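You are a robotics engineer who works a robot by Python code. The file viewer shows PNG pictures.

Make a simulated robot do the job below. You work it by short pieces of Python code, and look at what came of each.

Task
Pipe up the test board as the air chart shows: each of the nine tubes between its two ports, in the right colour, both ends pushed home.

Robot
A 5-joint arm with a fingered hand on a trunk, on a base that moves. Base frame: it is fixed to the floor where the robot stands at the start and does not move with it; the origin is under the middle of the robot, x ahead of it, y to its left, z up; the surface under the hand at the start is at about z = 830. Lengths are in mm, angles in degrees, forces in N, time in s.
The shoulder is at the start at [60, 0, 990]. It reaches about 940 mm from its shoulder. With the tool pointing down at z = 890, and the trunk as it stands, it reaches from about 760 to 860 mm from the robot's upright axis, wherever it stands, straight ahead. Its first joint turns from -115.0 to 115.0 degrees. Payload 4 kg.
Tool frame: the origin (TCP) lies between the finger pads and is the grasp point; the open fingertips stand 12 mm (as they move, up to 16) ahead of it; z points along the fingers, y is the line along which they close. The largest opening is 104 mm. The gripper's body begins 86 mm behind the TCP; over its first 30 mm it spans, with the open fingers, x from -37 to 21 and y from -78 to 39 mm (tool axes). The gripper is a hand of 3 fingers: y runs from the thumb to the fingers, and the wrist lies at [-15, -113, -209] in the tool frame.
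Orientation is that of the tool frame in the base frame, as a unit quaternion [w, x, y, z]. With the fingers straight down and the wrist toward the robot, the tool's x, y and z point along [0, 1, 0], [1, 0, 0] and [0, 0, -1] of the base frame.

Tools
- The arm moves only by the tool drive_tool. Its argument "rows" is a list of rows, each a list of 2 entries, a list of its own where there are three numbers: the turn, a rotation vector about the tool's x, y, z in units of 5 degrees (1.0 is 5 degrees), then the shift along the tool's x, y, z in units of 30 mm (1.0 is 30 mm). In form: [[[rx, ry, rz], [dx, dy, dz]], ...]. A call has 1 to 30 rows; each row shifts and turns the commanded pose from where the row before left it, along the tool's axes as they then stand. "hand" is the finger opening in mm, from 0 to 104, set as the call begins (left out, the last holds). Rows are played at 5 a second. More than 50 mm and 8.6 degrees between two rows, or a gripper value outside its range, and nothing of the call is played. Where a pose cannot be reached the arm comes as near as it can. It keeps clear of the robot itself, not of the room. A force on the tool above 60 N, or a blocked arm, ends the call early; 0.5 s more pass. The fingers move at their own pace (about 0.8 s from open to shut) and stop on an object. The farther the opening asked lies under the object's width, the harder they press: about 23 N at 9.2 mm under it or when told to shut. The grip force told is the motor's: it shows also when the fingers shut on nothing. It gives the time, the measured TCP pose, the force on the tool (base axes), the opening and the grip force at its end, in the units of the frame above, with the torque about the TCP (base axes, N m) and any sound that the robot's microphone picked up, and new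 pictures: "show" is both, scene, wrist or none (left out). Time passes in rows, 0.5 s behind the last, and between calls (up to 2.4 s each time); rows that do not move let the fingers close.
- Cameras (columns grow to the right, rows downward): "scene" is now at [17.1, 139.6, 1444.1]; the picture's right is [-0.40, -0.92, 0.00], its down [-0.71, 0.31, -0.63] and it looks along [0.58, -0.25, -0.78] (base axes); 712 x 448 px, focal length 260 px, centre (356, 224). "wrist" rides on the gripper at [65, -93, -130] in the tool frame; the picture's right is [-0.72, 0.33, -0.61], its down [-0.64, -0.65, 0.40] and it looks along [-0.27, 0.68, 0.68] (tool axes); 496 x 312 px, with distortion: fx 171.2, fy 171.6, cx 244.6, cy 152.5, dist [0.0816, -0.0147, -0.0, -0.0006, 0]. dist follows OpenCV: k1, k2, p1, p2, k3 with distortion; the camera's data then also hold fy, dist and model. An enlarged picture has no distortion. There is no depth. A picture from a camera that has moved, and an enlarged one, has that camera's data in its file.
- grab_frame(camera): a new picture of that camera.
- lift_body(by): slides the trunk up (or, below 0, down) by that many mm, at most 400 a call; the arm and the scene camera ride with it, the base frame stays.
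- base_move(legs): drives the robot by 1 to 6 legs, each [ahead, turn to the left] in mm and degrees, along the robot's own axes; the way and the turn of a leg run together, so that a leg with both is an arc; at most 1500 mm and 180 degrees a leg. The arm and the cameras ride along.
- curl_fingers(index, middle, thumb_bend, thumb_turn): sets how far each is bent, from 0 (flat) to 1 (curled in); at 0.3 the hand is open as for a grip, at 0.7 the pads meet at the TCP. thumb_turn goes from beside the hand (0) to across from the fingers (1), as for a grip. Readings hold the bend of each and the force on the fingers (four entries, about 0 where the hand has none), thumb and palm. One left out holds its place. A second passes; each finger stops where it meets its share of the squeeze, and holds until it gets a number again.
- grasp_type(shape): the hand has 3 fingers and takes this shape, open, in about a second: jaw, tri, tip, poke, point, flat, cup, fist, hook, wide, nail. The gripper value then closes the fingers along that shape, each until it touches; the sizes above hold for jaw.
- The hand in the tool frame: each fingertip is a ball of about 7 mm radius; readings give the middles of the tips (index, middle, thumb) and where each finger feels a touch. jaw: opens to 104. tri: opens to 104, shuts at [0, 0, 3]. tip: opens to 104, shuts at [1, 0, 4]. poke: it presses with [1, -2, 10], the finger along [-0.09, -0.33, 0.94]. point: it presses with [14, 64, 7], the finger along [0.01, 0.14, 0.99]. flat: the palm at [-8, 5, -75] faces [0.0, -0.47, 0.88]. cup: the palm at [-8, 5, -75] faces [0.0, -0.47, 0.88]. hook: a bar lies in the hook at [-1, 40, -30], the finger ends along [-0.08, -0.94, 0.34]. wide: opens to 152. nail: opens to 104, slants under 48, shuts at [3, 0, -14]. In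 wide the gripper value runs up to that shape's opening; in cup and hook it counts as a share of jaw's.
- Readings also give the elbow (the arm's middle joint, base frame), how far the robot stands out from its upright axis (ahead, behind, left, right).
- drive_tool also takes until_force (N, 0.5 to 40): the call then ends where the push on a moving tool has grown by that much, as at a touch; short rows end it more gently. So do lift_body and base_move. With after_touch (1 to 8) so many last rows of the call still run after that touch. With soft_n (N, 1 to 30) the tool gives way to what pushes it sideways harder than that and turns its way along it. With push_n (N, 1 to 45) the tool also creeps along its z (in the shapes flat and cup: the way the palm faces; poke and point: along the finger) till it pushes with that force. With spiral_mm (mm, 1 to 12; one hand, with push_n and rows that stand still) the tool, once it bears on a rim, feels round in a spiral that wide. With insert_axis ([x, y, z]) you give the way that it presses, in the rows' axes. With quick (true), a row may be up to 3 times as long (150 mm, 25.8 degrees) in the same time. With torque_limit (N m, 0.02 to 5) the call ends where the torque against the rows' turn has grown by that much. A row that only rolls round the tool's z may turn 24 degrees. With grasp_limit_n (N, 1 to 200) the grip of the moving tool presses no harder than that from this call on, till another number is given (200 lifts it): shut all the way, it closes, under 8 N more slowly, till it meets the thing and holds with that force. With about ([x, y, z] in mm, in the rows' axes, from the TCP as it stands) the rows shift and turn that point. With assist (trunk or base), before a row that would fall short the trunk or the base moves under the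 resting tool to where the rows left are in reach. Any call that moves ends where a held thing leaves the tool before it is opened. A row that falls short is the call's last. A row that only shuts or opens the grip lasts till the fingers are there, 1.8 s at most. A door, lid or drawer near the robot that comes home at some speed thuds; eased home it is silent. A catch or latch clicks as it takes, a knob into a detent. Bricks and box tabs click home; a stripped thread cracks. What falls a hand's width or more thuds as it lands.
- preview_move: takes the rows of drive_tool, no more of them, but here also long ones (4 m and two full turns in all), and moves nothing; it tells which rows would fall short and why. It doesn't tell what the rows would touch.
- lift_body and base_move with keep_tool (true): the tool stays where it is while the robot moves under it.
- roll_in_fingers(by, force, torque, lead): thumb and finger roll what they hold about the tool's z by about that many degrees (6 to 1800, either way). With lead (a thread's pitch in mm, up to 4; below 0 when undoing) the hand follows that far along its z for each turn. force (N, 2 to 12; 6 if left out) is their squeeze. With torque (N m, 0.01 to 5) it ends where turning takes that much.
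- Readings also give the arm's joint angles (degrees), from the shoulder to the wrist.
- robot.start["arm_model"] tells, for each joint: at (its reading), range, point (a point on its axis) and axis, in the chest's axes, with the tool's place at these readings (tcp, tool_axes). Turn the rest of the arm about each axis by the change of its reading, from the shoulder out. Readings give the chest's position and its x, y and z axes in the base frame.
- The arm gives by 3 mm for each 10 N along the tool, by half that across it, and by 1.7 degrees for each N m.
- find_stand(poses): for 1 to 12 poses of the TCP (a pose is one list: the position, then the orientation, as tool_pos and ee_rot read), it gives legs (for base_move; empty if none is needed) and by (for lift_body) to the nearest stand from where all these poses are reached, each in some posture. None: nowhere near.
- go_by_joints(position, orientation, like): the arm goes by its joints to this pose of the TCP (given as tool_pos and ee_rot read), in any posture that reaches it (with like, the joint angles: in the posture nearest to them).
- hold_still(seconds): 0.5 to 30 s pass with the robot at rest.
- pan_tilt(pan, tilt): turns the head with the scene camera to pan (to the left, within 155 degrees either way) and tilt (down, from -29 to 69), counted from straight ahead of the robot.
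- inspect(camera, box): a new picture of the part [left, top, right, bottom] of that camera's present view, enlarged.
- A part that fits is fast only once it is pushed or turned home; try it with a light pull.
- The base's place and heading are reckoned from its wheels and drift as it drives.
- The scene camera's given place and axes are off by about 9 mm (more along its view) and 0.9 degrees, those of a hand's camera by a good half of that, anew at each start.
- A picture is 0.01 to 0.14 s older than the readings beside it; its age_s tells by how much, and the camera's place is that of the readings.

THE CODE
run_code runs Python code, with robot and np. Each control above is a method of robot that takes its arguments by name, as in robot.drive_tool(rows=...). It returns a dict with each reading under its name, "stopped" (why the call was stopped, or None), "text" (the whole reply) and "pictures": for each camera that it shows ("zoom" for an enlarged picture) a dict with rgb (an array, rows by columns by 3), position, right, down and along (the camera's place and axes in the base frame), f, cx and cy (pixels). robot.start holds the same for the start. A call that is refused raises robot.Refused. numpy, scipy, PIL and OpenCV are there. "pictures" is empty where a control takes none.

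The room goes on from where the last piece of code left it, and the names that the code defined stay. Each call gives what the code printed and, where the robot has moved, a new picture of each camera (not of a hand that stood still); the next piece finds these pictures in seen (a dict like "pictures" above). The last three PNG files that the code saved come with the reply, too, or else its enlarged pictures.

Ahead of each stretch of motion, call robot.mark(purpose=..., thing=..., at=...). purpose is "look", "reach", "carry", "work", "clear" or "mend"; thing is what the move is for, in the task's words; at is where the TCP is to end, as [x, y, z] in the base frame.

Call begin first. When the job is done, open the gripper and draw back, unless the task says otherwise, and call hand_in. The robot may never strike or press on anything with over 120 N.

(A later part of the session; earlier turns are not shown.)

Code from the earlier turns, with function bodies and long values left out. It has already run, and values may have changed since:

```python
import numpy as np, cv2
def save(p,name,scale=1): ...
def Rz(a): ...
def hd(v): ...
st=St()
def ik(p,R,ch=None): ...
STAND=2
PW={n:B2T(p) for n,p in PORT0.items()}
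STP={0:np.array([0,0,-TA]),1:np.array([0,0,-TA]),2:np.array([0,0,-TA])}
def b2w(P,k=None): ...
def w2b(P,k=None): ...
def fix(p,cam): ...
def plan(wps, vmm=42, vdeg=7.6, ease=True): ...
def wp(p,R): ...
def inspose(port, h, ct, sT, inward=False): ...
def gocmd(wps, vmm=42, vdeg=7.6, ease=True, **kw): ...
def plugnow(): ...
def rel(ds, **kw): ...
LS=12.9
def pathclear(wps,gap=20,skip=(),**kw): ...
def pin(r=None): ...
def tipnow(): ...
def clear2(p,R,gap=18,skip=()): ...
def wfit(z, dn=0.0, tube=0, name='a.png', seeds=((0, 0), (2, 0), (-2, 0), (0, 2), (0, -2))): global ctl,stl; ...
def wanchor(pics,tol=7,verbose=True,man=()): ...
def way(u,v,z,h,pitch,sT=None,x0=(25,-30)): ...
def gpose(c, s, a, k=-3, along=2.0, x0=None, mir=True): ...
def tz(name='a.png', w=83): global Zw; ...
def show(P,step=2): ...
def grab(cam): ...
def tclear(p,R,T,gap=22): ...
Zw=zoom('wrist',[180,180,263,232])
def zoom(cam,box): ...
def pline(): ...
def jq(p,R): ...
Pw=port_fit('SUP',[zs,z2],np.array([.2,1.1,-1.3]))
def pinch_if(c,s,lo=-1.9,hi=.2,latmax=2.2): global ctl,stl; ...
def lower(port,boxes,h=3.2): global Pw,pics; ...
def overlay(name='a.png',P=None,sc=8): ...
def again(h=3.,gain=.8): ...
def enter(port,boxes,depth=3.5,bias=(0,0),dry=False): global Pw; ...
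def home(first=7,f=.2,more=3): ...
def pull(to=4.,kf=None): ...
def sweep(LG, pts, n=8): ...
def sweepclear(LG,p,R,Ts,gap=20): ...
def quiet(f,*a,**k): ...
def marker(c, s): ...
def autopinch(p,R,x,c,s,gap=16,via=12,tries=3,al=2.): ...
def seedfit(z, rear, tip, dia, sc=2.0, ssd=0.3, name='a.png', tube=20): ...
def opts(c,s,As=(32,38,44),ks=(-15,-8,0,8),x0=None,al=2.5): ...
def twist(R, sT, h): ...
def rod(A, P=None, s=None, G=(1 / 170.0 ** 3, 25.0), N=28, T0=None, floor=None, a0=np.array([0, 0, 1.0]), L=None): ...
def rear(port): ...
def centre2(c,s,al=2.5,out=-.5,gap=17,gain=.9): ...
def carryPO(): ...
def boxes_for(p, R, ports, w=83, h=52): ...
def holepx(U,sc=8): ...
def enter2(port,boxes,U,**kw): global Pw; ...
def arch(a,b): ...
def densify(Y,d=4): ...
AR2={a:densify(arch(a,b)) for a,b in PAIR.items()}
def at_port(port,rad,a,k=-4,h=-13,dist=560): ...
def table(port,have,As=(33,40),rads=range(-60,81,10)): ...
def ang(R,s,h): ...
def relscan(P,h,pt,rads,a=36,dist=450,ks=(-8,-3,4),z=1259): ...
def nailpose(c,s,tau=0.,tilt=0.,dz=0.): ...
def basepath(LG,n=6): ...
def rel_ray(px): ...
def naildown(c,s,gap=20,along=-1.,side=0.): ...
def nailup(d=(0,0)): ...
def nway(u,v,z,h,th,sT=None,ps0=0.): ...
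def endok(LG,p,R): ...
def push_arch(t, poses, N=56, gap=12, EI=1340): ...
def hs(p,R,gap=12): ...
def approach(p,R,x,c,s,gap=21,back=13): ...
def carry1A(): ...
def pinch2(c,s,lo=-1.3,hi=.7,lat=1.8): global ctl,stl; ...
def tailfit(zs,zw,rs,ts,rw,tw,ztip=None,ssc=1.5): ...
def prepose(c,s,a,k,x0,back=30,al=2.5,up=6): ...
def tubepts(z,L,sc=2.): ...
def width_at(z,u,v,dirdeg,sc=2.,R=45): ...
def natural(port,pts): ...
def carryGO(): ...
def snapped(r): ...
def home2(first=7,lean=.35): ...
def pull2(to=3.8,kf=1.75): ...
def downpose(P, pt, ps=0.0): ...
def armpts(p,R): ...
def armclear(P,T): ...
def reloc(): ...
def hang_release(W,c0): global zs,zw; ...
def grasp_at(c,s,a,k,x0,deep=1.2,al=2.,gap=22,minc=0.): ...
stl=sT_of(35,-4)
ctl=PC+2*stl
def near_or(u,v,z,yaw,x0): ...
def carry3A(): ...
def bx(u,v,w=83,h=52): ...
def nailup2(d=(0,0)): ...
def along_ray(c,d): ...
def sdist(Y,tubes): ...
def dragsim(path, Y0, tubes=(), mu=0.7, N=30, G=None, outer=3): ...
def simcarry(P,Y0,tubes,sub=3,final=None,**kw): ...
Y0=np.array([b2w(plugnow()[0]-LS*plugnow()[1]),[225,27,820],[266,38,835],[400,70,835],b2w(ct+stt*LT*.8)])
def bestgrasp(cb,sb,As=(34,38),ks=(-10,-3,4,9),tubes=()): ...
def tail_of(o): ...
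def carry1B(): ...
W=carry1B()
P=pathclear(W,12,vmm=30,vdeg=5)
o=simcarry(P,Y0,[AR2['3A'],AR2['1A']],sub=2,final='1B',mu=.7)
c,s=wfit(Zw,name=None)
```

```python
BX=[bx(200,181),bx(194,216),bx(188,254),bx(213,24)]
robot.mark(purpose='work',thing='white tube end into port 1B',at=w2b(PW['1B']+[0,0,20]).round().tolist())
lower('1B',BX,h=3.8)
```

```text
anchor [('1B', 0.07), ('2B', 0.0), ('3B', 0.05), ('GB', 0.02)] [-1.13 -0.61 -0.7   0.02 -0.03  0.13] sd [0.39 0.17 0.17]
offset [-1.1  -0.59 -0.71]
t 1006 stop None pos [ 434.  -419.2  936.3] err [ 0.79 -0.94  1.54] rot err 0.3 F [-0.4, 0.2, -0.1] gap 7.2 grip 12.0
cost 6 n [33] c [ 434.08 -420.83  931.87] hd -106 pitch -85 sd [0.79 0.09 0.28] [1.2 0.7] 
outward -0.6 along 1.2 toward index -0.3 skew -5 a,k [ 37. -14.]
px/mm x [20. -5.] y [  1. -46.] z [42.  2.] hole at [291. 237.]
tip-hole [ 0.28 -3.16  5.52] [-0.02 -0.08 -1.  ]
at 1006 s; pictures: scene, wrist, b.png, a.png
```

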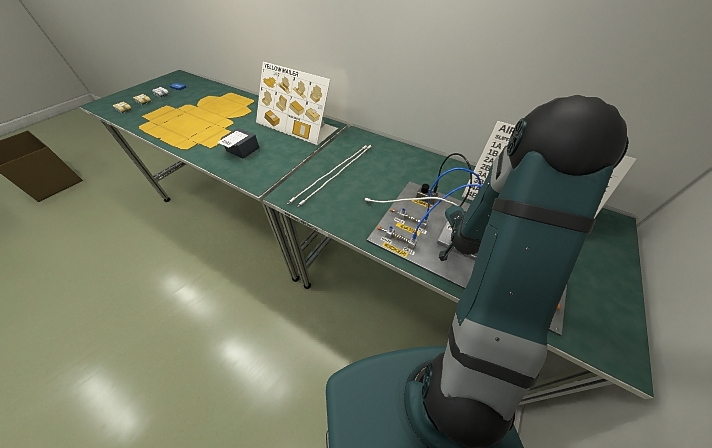

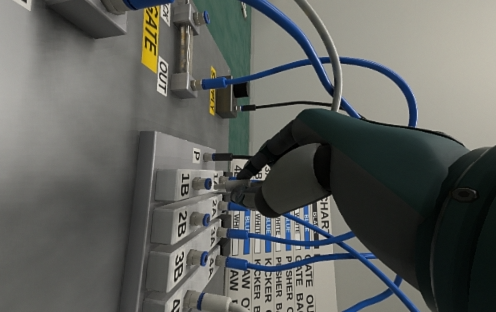

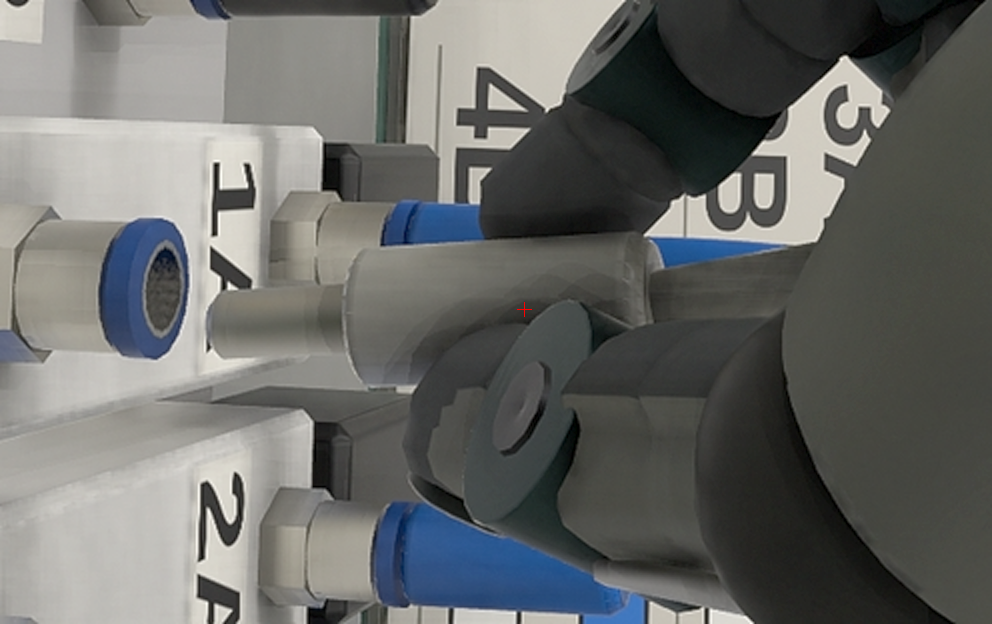

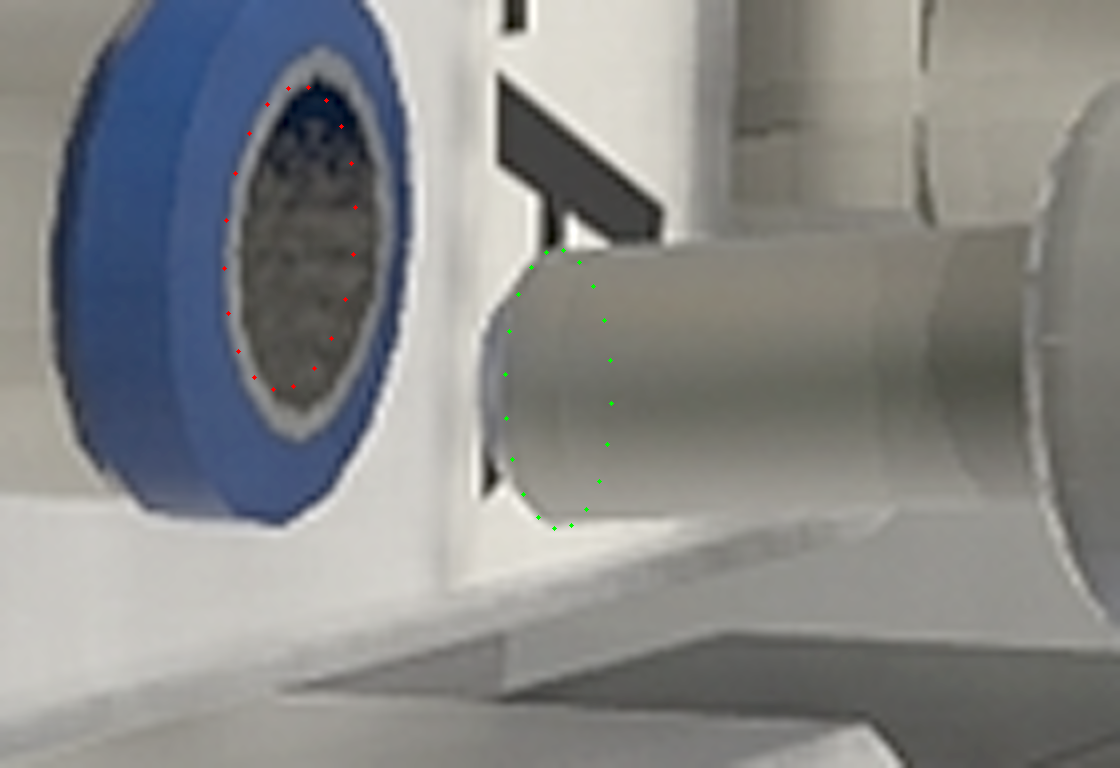

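```python
tz('b.png'); wfit(Zw,name=None); overlay(sc=8); print(tipnow()-Pw,plugnow()[1])
```

```text
cost 4 n [33] c [ 434.34 -420.96  931.9 ] hd -98 pitch -85 sd [0.67 0.08 0.24] [1.  0.7] 
outward -0.3 along 1.2 toward index -0.3 skew -5 a,k [ 36. -14.]
px/mm x [20. -5.] y [  1. -46.] z [42.  2.] hole at [283. 221.]
[ 0.85 -3.6   5.57] [-0.01 -0.09 -1.  ]
at 1008 s; pictures: b.png, a.png
```

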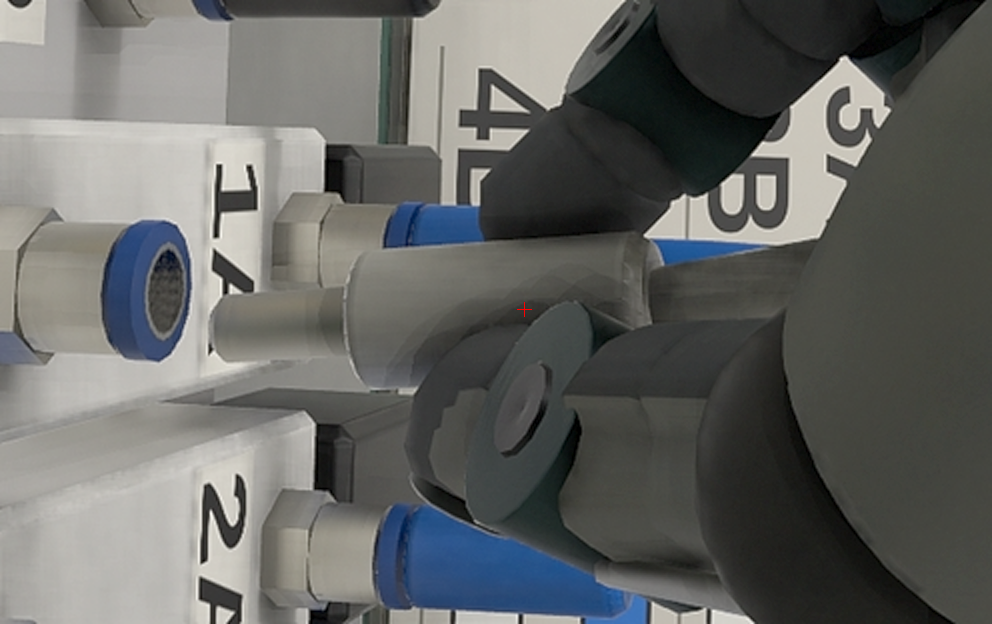

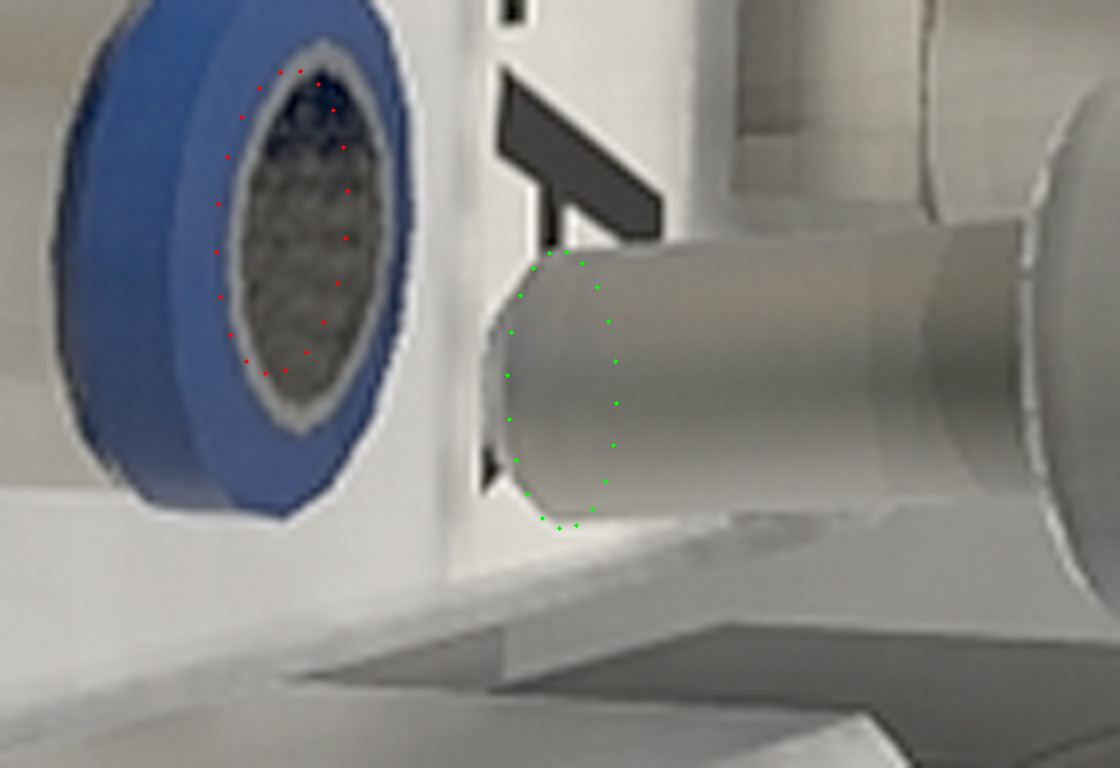

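```python
def enter(port,boxes,depth=3.5,bias=(0,0),dry=False,lim=4.5):
    global Pw
    if boxes: Pw=wanchor([zoom('wrist',b) for b in boxes])(port)
    e=tipnow()-Pw+[bias[0],bias[1],0];print('tip-hole',e)
    if dry or np.hypot(e[0],e[1])>lim: return
    n=int(np.ceil((e[2]+depth)/2));dz=(e[2]+depth)/n
    r=rel([[-e[0],-e[1],0],[0,0,0]]+[[0,0,-dz]]*n+[[0,0,0]]*3);tz('b.png');overlay();print(tipnow()-Pw);pin()
enter2('1B',[bx(208,222),bx(205,260),bx(207,20)],(312,237))
```

```text
anchor [('2B', 0.03), ('3B', 0.03), ('GB', 0.01), ('1B', 0.01)] [-0.65 -1.05 -0.19  0.14 -0.01  0.15] sd [0.37 0.18 0.15]
tip-hole [ 0.38 -3.22  5.06]
t 1013 None pos [ 431.8 -414.8  929.1] F [-1.2, 0.1, 6.1] [-0.62, 1.35, 5.65] fing [11.5, 0.0, 0.0, 0.1, 11.6, 0.0] []
px/mm x [18. -6.] y [  1. -46.] z [42.  2.] hole at [650. 440.]
[-1.73  1.16 -2.14]
t 1013.1 F 11.5 11.6 tips [2.4 9.  4.1] [ -3.3 -11.2   2.2] dist 21.1 axis pt [-0.73 -0.08  3.26] bias [-0.56  0.23 -0.17]
at 1013 s; pictures: scene, wrist, b.png, a.png
```

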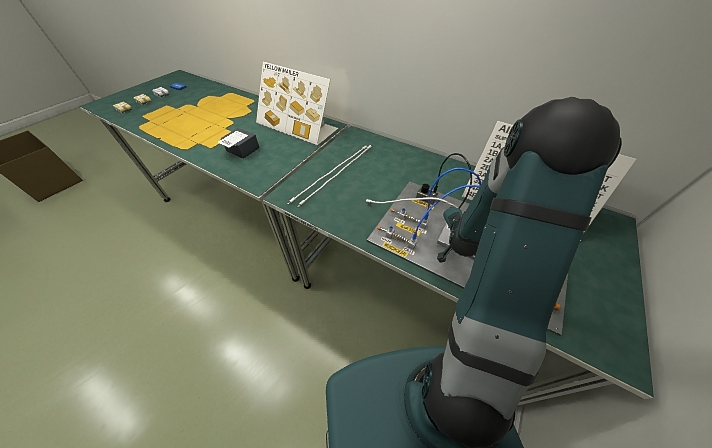

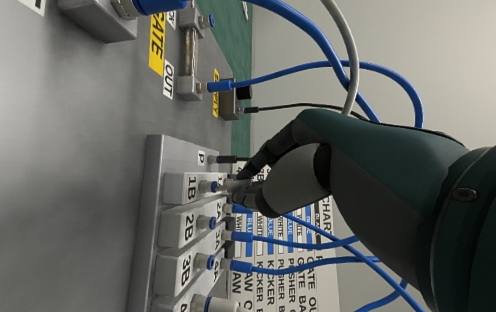

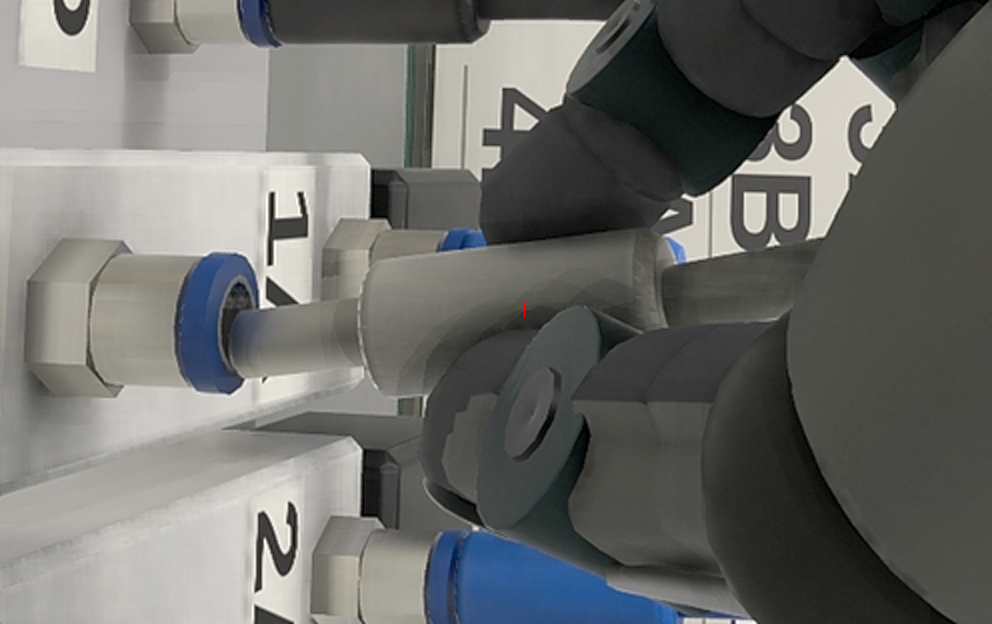

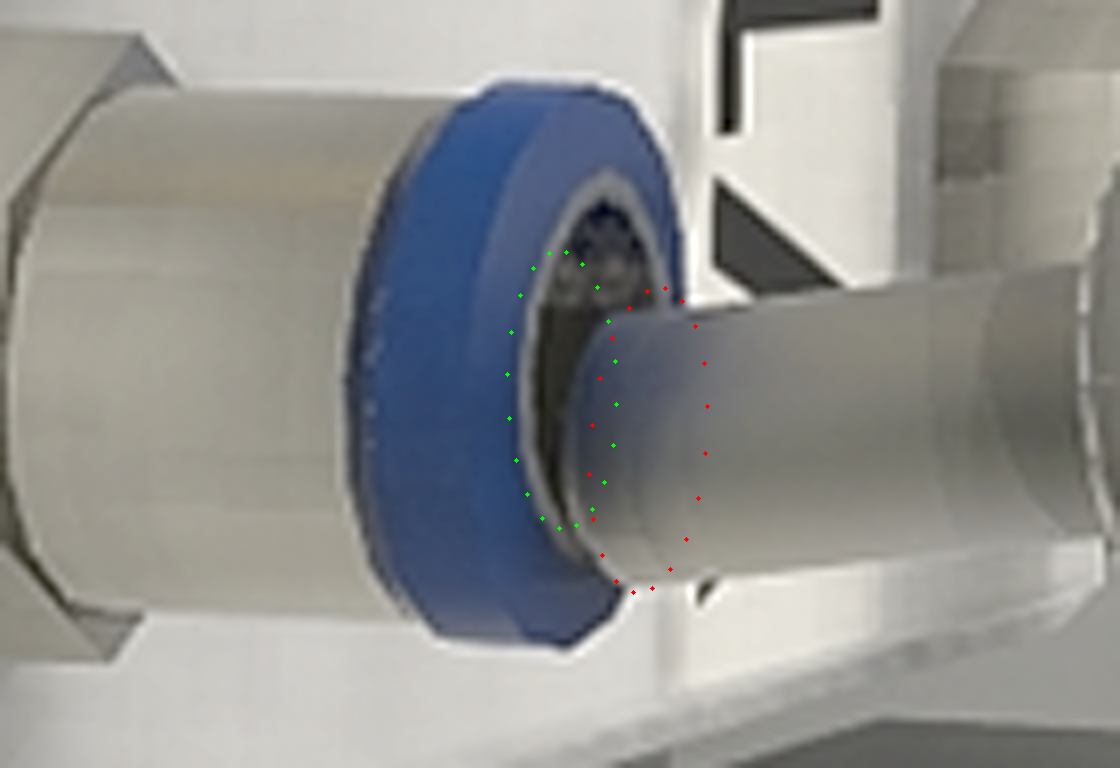

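```python
robot.mark(purpose='mend',thing='white tube end into port 1B',at=st.p.round().tolist())
r=rel([[0,0,2],[0,.7,2],[0,.7,.3],[0,0,0],[0,0,0],[0,0,0]],hand=0,grasp_limit_n=18);pin()
tz('b.png');wfit(Zw,name=None);overlay(sc=8);print(tipnow()-Pw,plugnow()[1],marker(*plugnow()))
```

```text
t 1015 None pos [ 431.4 -413.1  930.5] F [-0.1, -0.6, -0.5] [-0.37, 0.31, 0.02] fing [16.3, 0.0, 0.1, 0.1, 16.8, 0.1] []
t 1015.1 F 16.3 16.8 tips [3.1 9.  4.6] [ -3.1 -10.5   2.2] dist 20.6 axis pt [-0.61 -0.04  3.07] bias [-0.82  0.22 -0.47]
cost 5 n [34] c [ 431.68 -415.02  926.5 ] hd -93 pitch -79 sd [0.75 0.09 0.27] [0.2 1.2] 
outward -0.4 along 1.0 toward index -0.4 skew -2 a,k [ 31. -18.]
px/mm x [18. -6.] y [  1. -46.] z [42.  2.] hole at [569. 381.]
[-2.23  0.09  0.04] [-0.01 -0.19 -0.98] 0.23343821311039256
at 1015 s; pictures: scene, wrist, b.png, a.png
```

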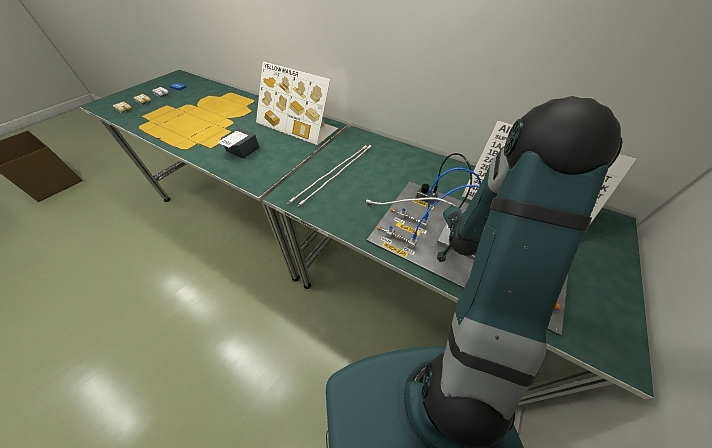

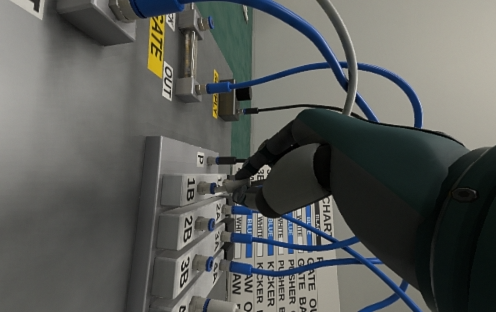

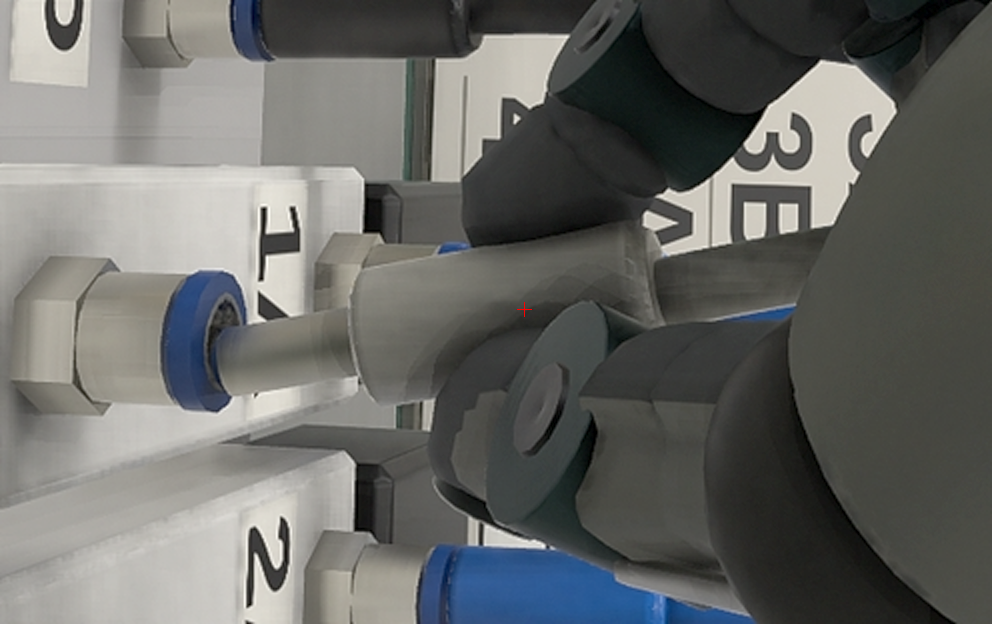

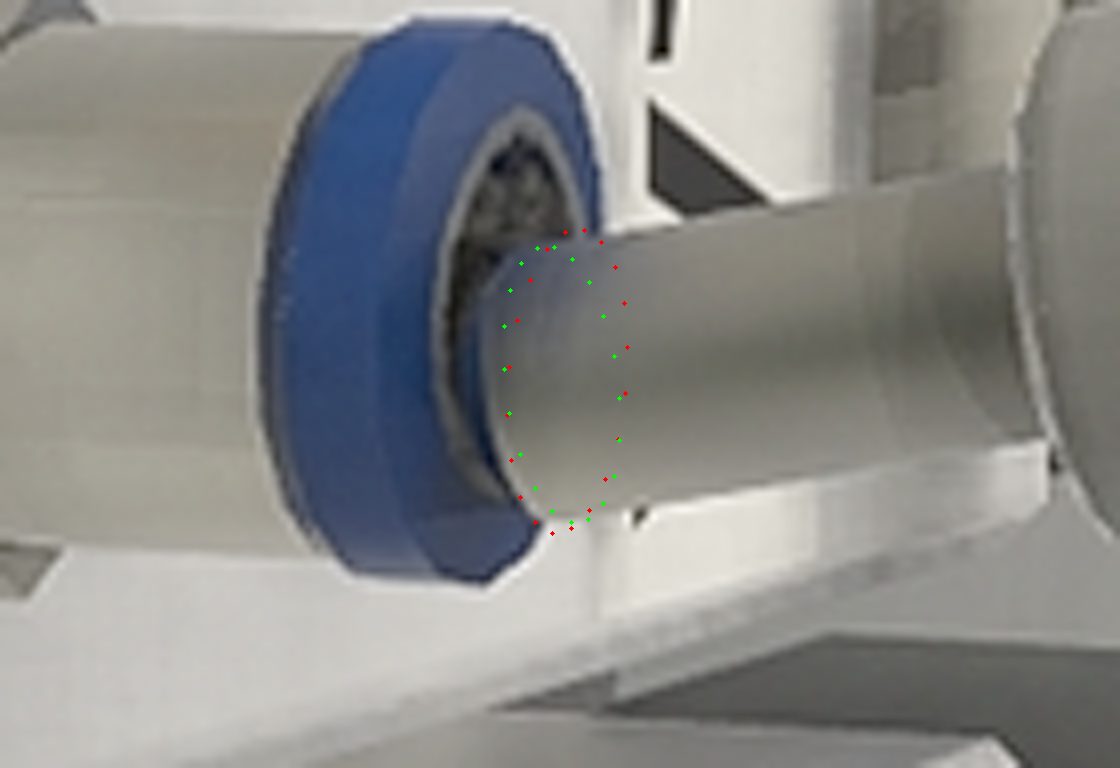

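```python
Pw=wanchor([zoom('wrist',b) for b in [bx(210,225),bx(208,263),bx(207,22)]],man=[('1B',Zw,*holepx((512,303)))])('1B')
e=tipnow()-Pw;print(e)
r=rel([[-e[0]*.7,-e[1]+.2,0],[0,0,0],[0,0,0],[0,0,0]],hand=0,grasp_limit_n=12);pin()
tz('b.png');wfit(Zw,name=None);overlay(sc=8);print(tipnow()-Pw,plugnow()[1],marker(*plugnow()))
```

```text
anchor [('2B', 0.04), ('3B', 0.03), ('GB', 0.01), ('1B', 0.01)] [-1.55  0.73 -1.18  0.11  0.02  0.23] sd [0.35 0.19 0.14]
[-1.34 -1.67  1.04]
t 1016 None pos [ 432.9 -413.4  930.7] F [0.2, 0.5, -0.4] [0.09, 0.38, -0.57] fing [13.0, 0.1, 0.0, 0.0, 13.3, 0.2] []
t 1016.0 F 13.0 13.3 tips [3.6 7.5 4.9] [ -4.1 -11.1   2.1] dist 20.3 axis pt [-0.47 -1.29  3.31] bias [-0.44  0.31 -0.28]
cost 6 n [34] c [ 433.18 -415.93  926.49] hd -103 pitch -78 sd [0.61 0.08 0.23] [0.2 1.3] 
outward -0.1 along 1.2 toward index -0.3 skew 0 a,k [ 33. -19.]
px/mm x [19. -5.] y [  1. -46.] z [42.  2.] hole at [499. 259.]
[-0.73 -2.74  1.09] [-0.04 -0.2  -0.98] 0.7877359557631428
at 1016 s; pictures: scene, wrist, b.png, a.png
```

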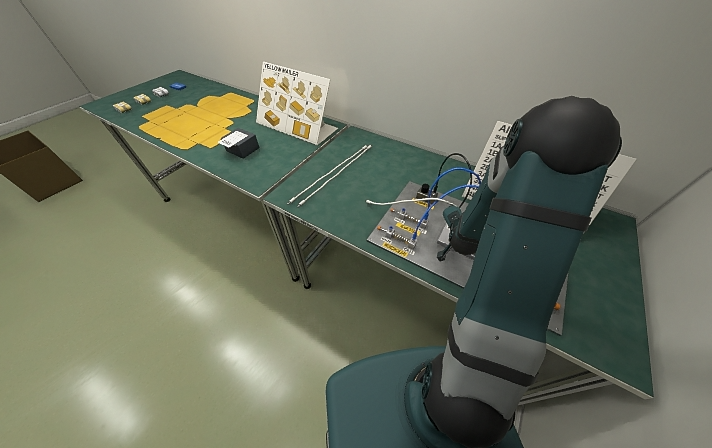

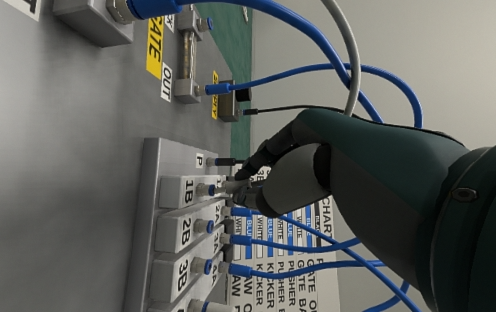

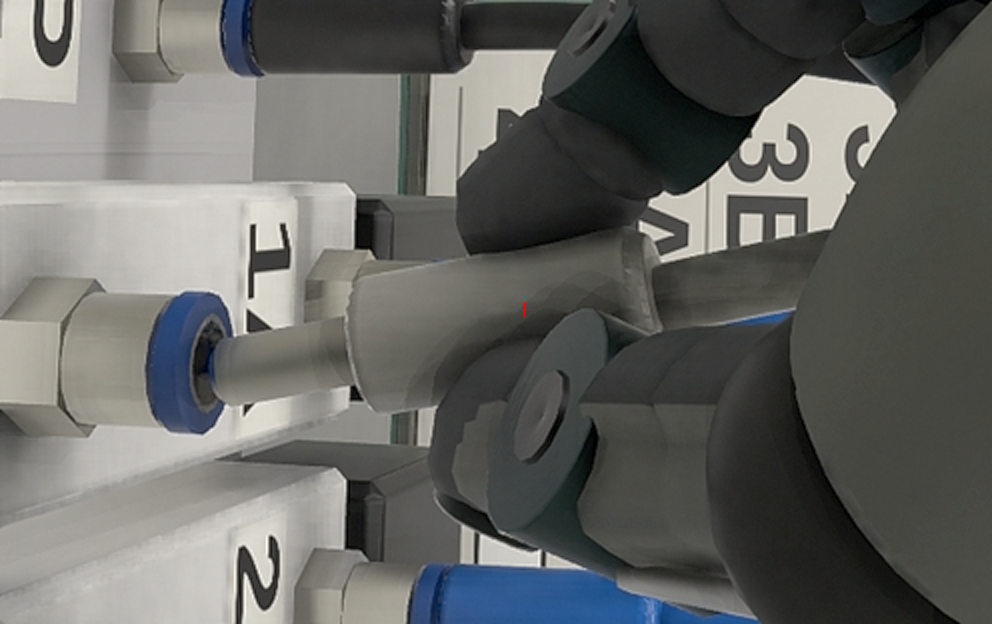

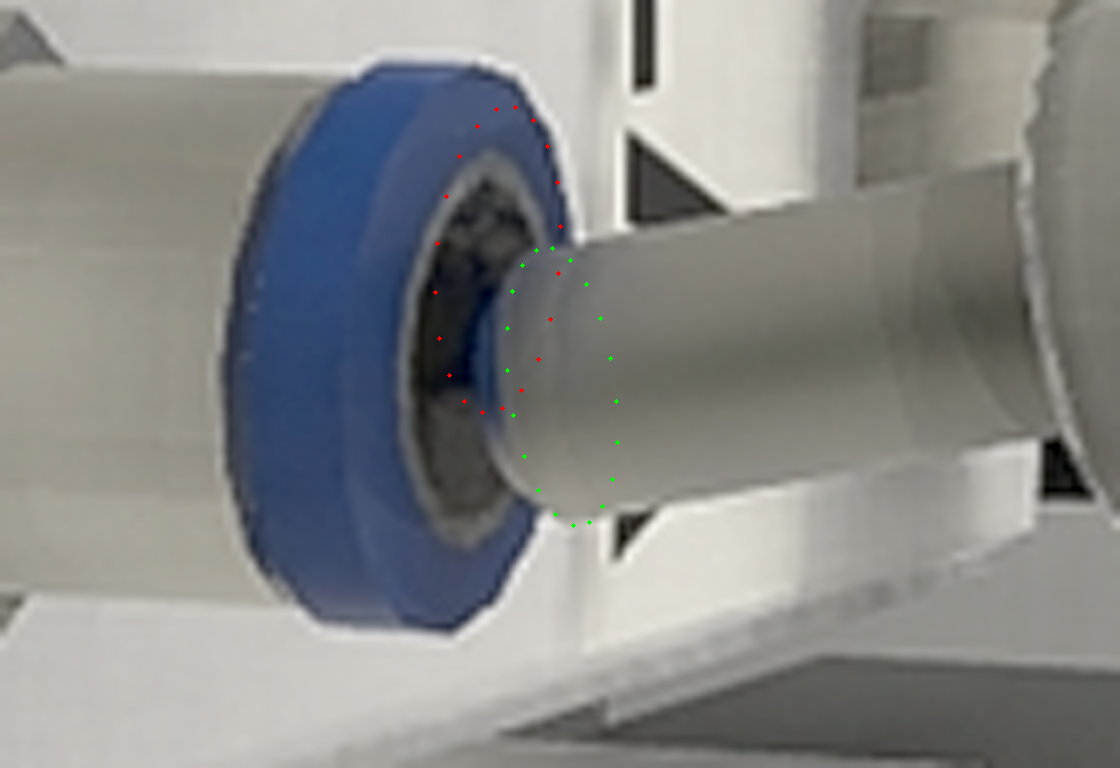

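```python
r=rel([[0,1.1,-.3],[0,0,-1.3],[0,0,-1.6],[0,0,-1.6],[0,0,0],[0,0,0],[0,0,0]]);pin()
tz('b.png');wfit(Zw,name=None);overlay(sc=8);print(plugnow()[1],marker(*plugnow()))
```

```text
t 1018 None pos [ 432.3 -412.1  928.5] F [-0.9, 1.4, 2.7] [-0.77, 1.09, 2.6] fing [13.9, 0.1, 0.0, 0.1, 14.0, 0.1] []
t 1017.5 F 13.9 14.0 tips [2.9 8.2 3.6] [ -4.1 -11.1   2.1] dist 20.6 axis pt [-0.79  0.32  4.93] bias [-0.89  0.74  2.37]
cost 8 n [28] c [ 432.6  -414.92  922.74] hd -117 pitch -79 sd [0.62 0.09 0.3 ] [1.6 0.8] 
outward 0.2 along 3.2 toward index -0.5 skew -4 a,k [ 36. -20.]
px/mm x [18. -6.] y [  1. -46.] z [42.  2.] hole at [689. 344.]
[-0.09 -0.17 -0.98] 0.8345220446267512
at 1018 s; pictures: scene, wrist, b.png, a.png
```

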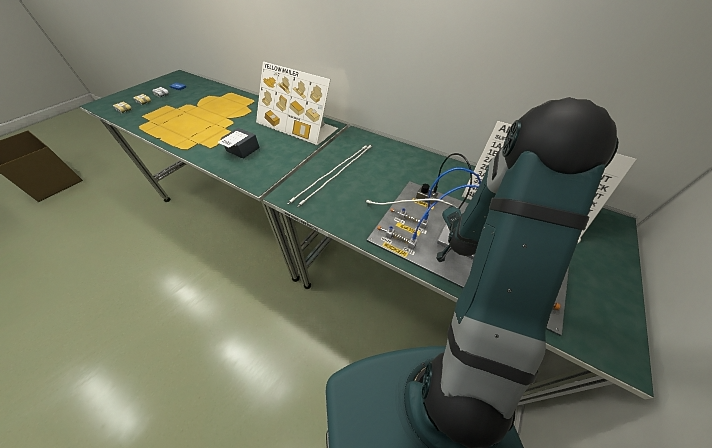

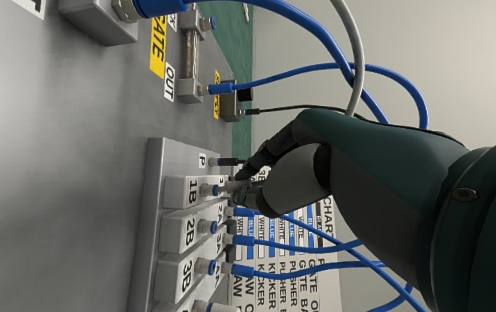

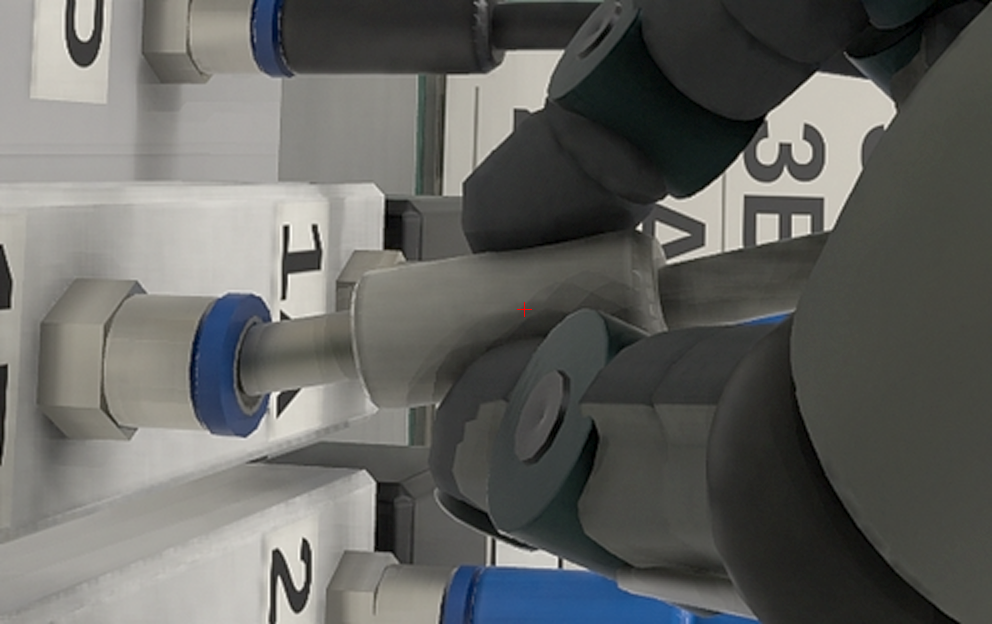

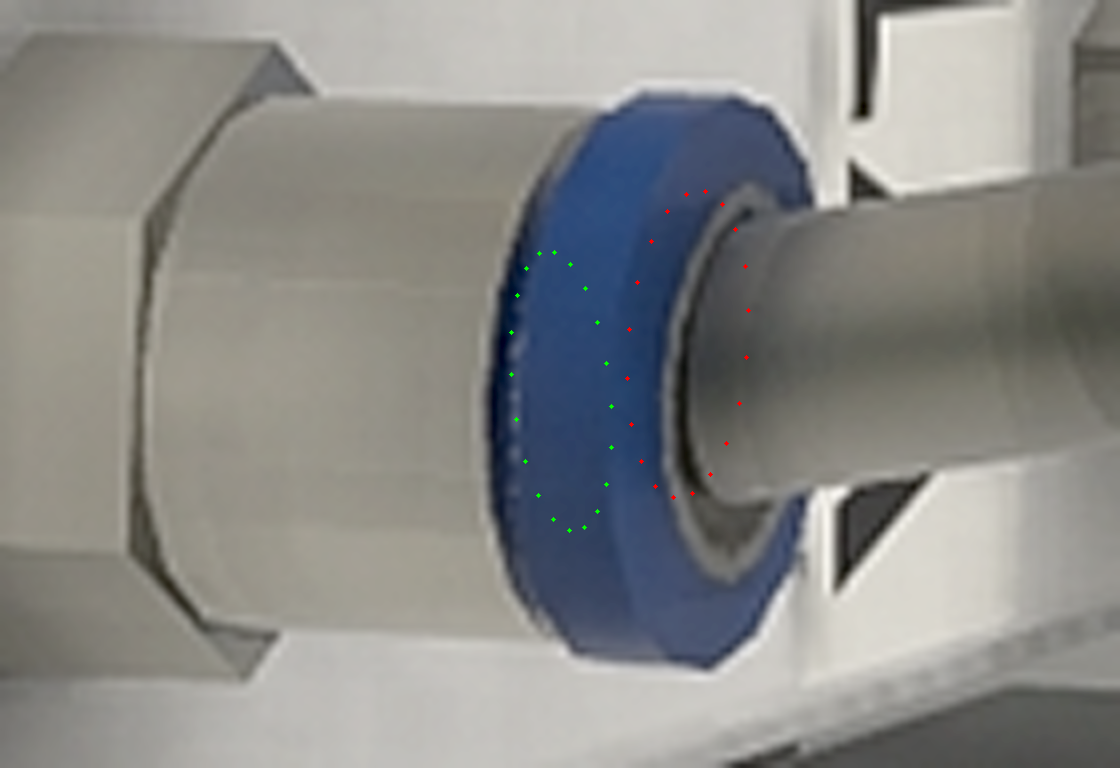

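```python
robot.mark(purpose='work',thing='white tube end into port 1B',at=(st.p+[0,-4,-12]).round().tolist())
r=rel([[-.25,-1.,-.7]]*4+[[0,0,0]]*3);pin();tz('b.png')
```

```text
t 1019 None pos [ 433.6 -412.4  925.6] F [0.8, 2.4, 5.2] [-0.27, 2.72, 5.44] fing [14.7, 0.0, 0.0, 0.1, 13.2, 0.1] []
t 1019.0 F 14.7 13.2 tips [3.3 9.6 3.8] [ -4.1 -11.1   2.1] dist 22.0 axis pt [-0.97 -0.45  4.47] bias [-0.64  0.09  1.43]
at 1019 s; pictures: scene, wrist, b.png
```

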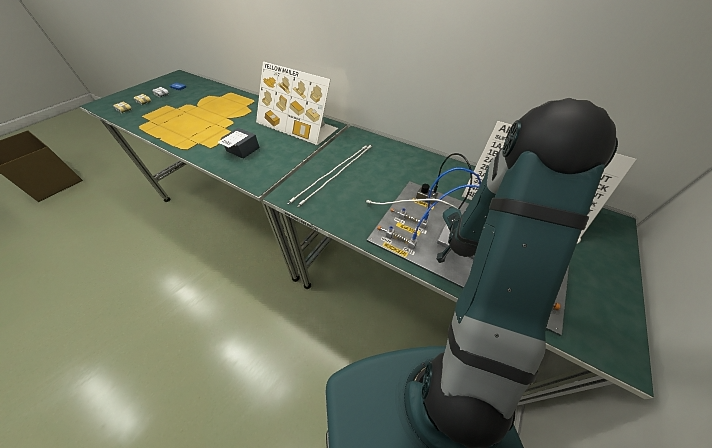

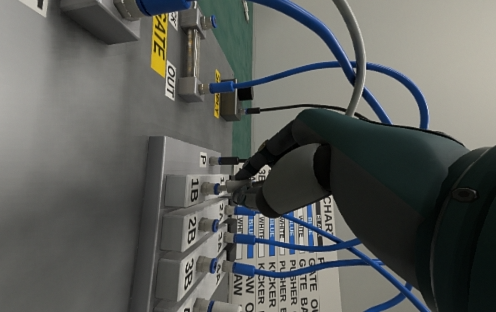

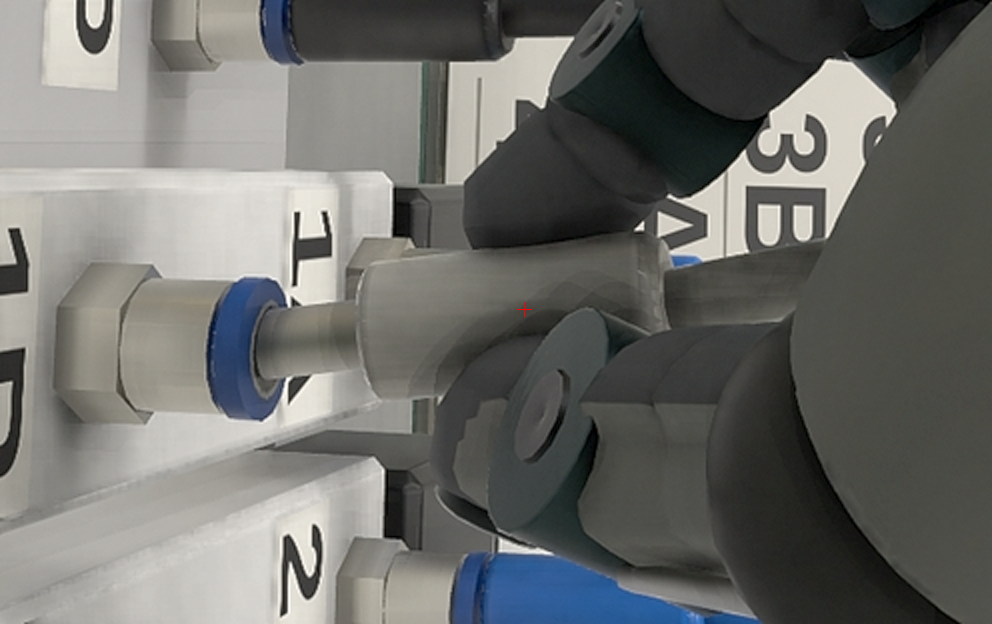

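```python
r=rel([[-.2,-1.1,-1.]]*4+[[0,0,0]]*3,hand=0,grasp_limit_n=17);pin();tz('b.png')
```

```text
t 1020 None pos [ 432.2 -416.4  922.7] F [-0.5, 3.5, 6.2] [0.25, 3.02, 6.01] fing [18.9, 0.0, 0.0, 0.0, 16.0, 0.1] []
t 1020.5 F 18.9 16.0 tips [1.3 9.3 4.5] [ -3.  -11.1   3.1] dist 20.9 axis pt [ 0.59 -0.48  3.65] bias [ 1.57 -0.05 -0.19]
at 1021 s; pictures: scene, wrist, b.png
```

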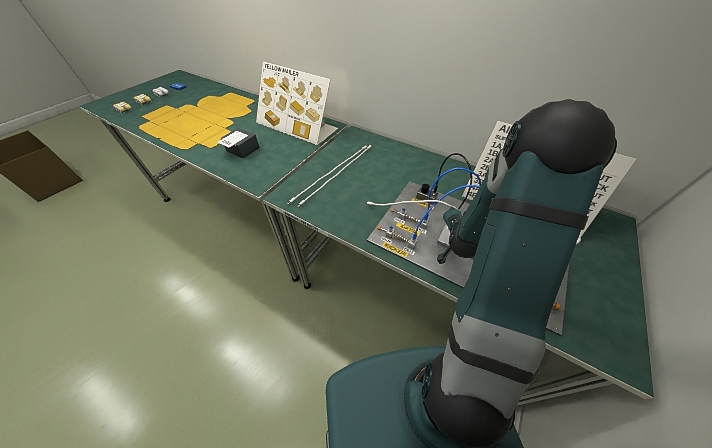

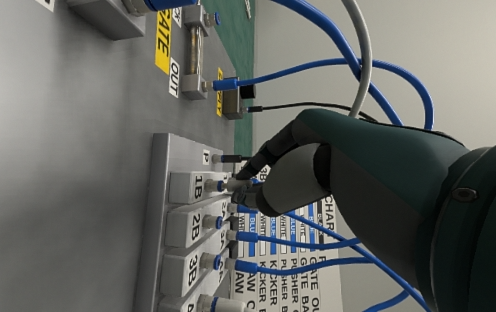

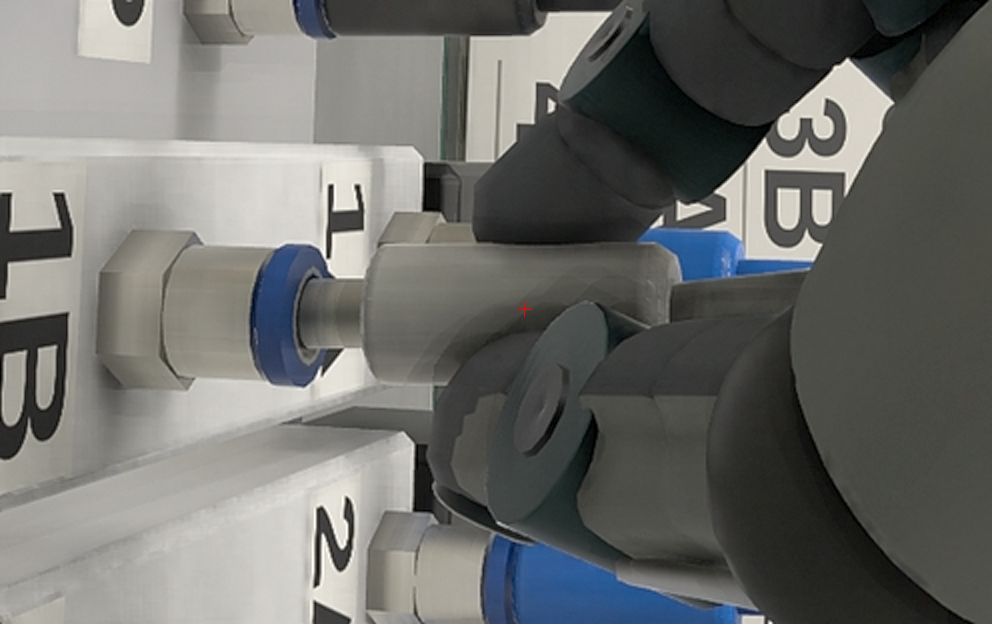

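```python
ok=home2(first=5,lean=.25)
```

```text
t 1022 None pos [ 431.2 -417.3  914.3] F [1.3, 4.7, 13.2] [1.75, 4.99, 12.16] fing [25.3, 0.0, 0.0, 0.0, 20.7, 0.0] ['heard: snap']
t 1022.2 F 25.3 20.7 tips [ 2.3 10.4  4.4] [-5.4 -8.8  2.5] dist 20.8 axis pt [-0.84  0.66  3.11] bias [ 0.72 -0.29 -0.37]
snap
at 1022 s; pictures: scene, wrist, b.png
```

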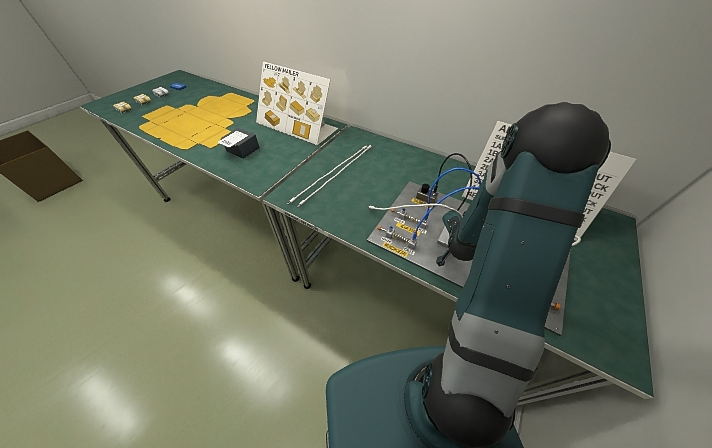

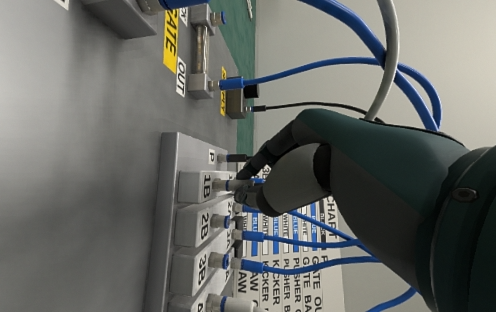

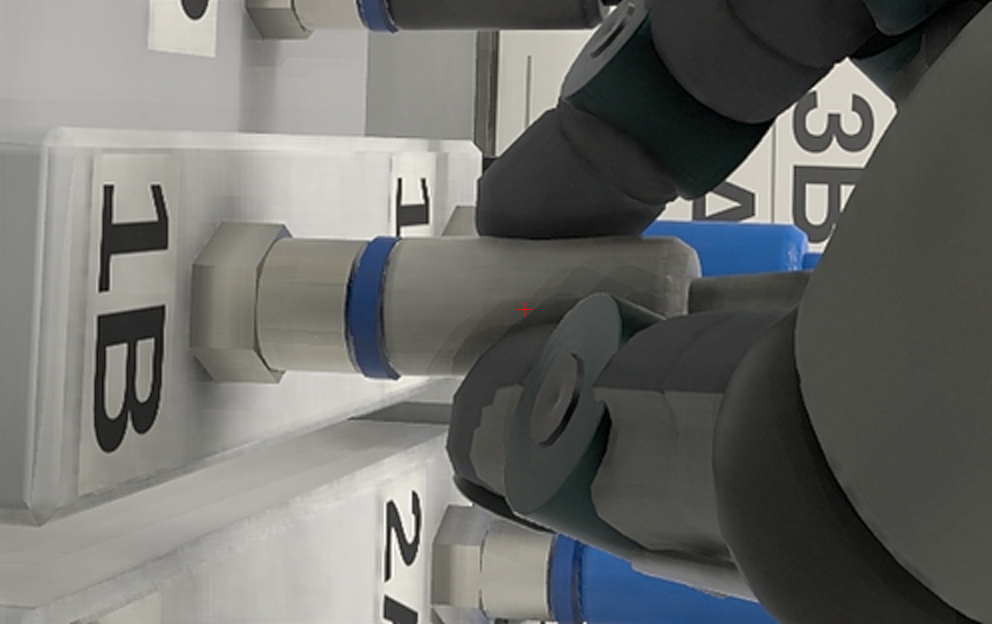

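```python
f=pull2(to=3.5,kf=1.85);print(f)
S=fix(grab('scene'),'scene');zs=zoom('scene',[345,170,464,245]);save(zs,'c.png',1.5)
```

```text
t 1024 None pos [ 429.2 -414.3  915.7] F [0.1, -1.2, -5.5] [0.39, -1.0, -4.25] fing [22.5, 0.1, 0.0, 0.0, 23.2, 0.0] []
-4.25
at 1024 s; pictures: scene, wrist, b.png, c.png
```

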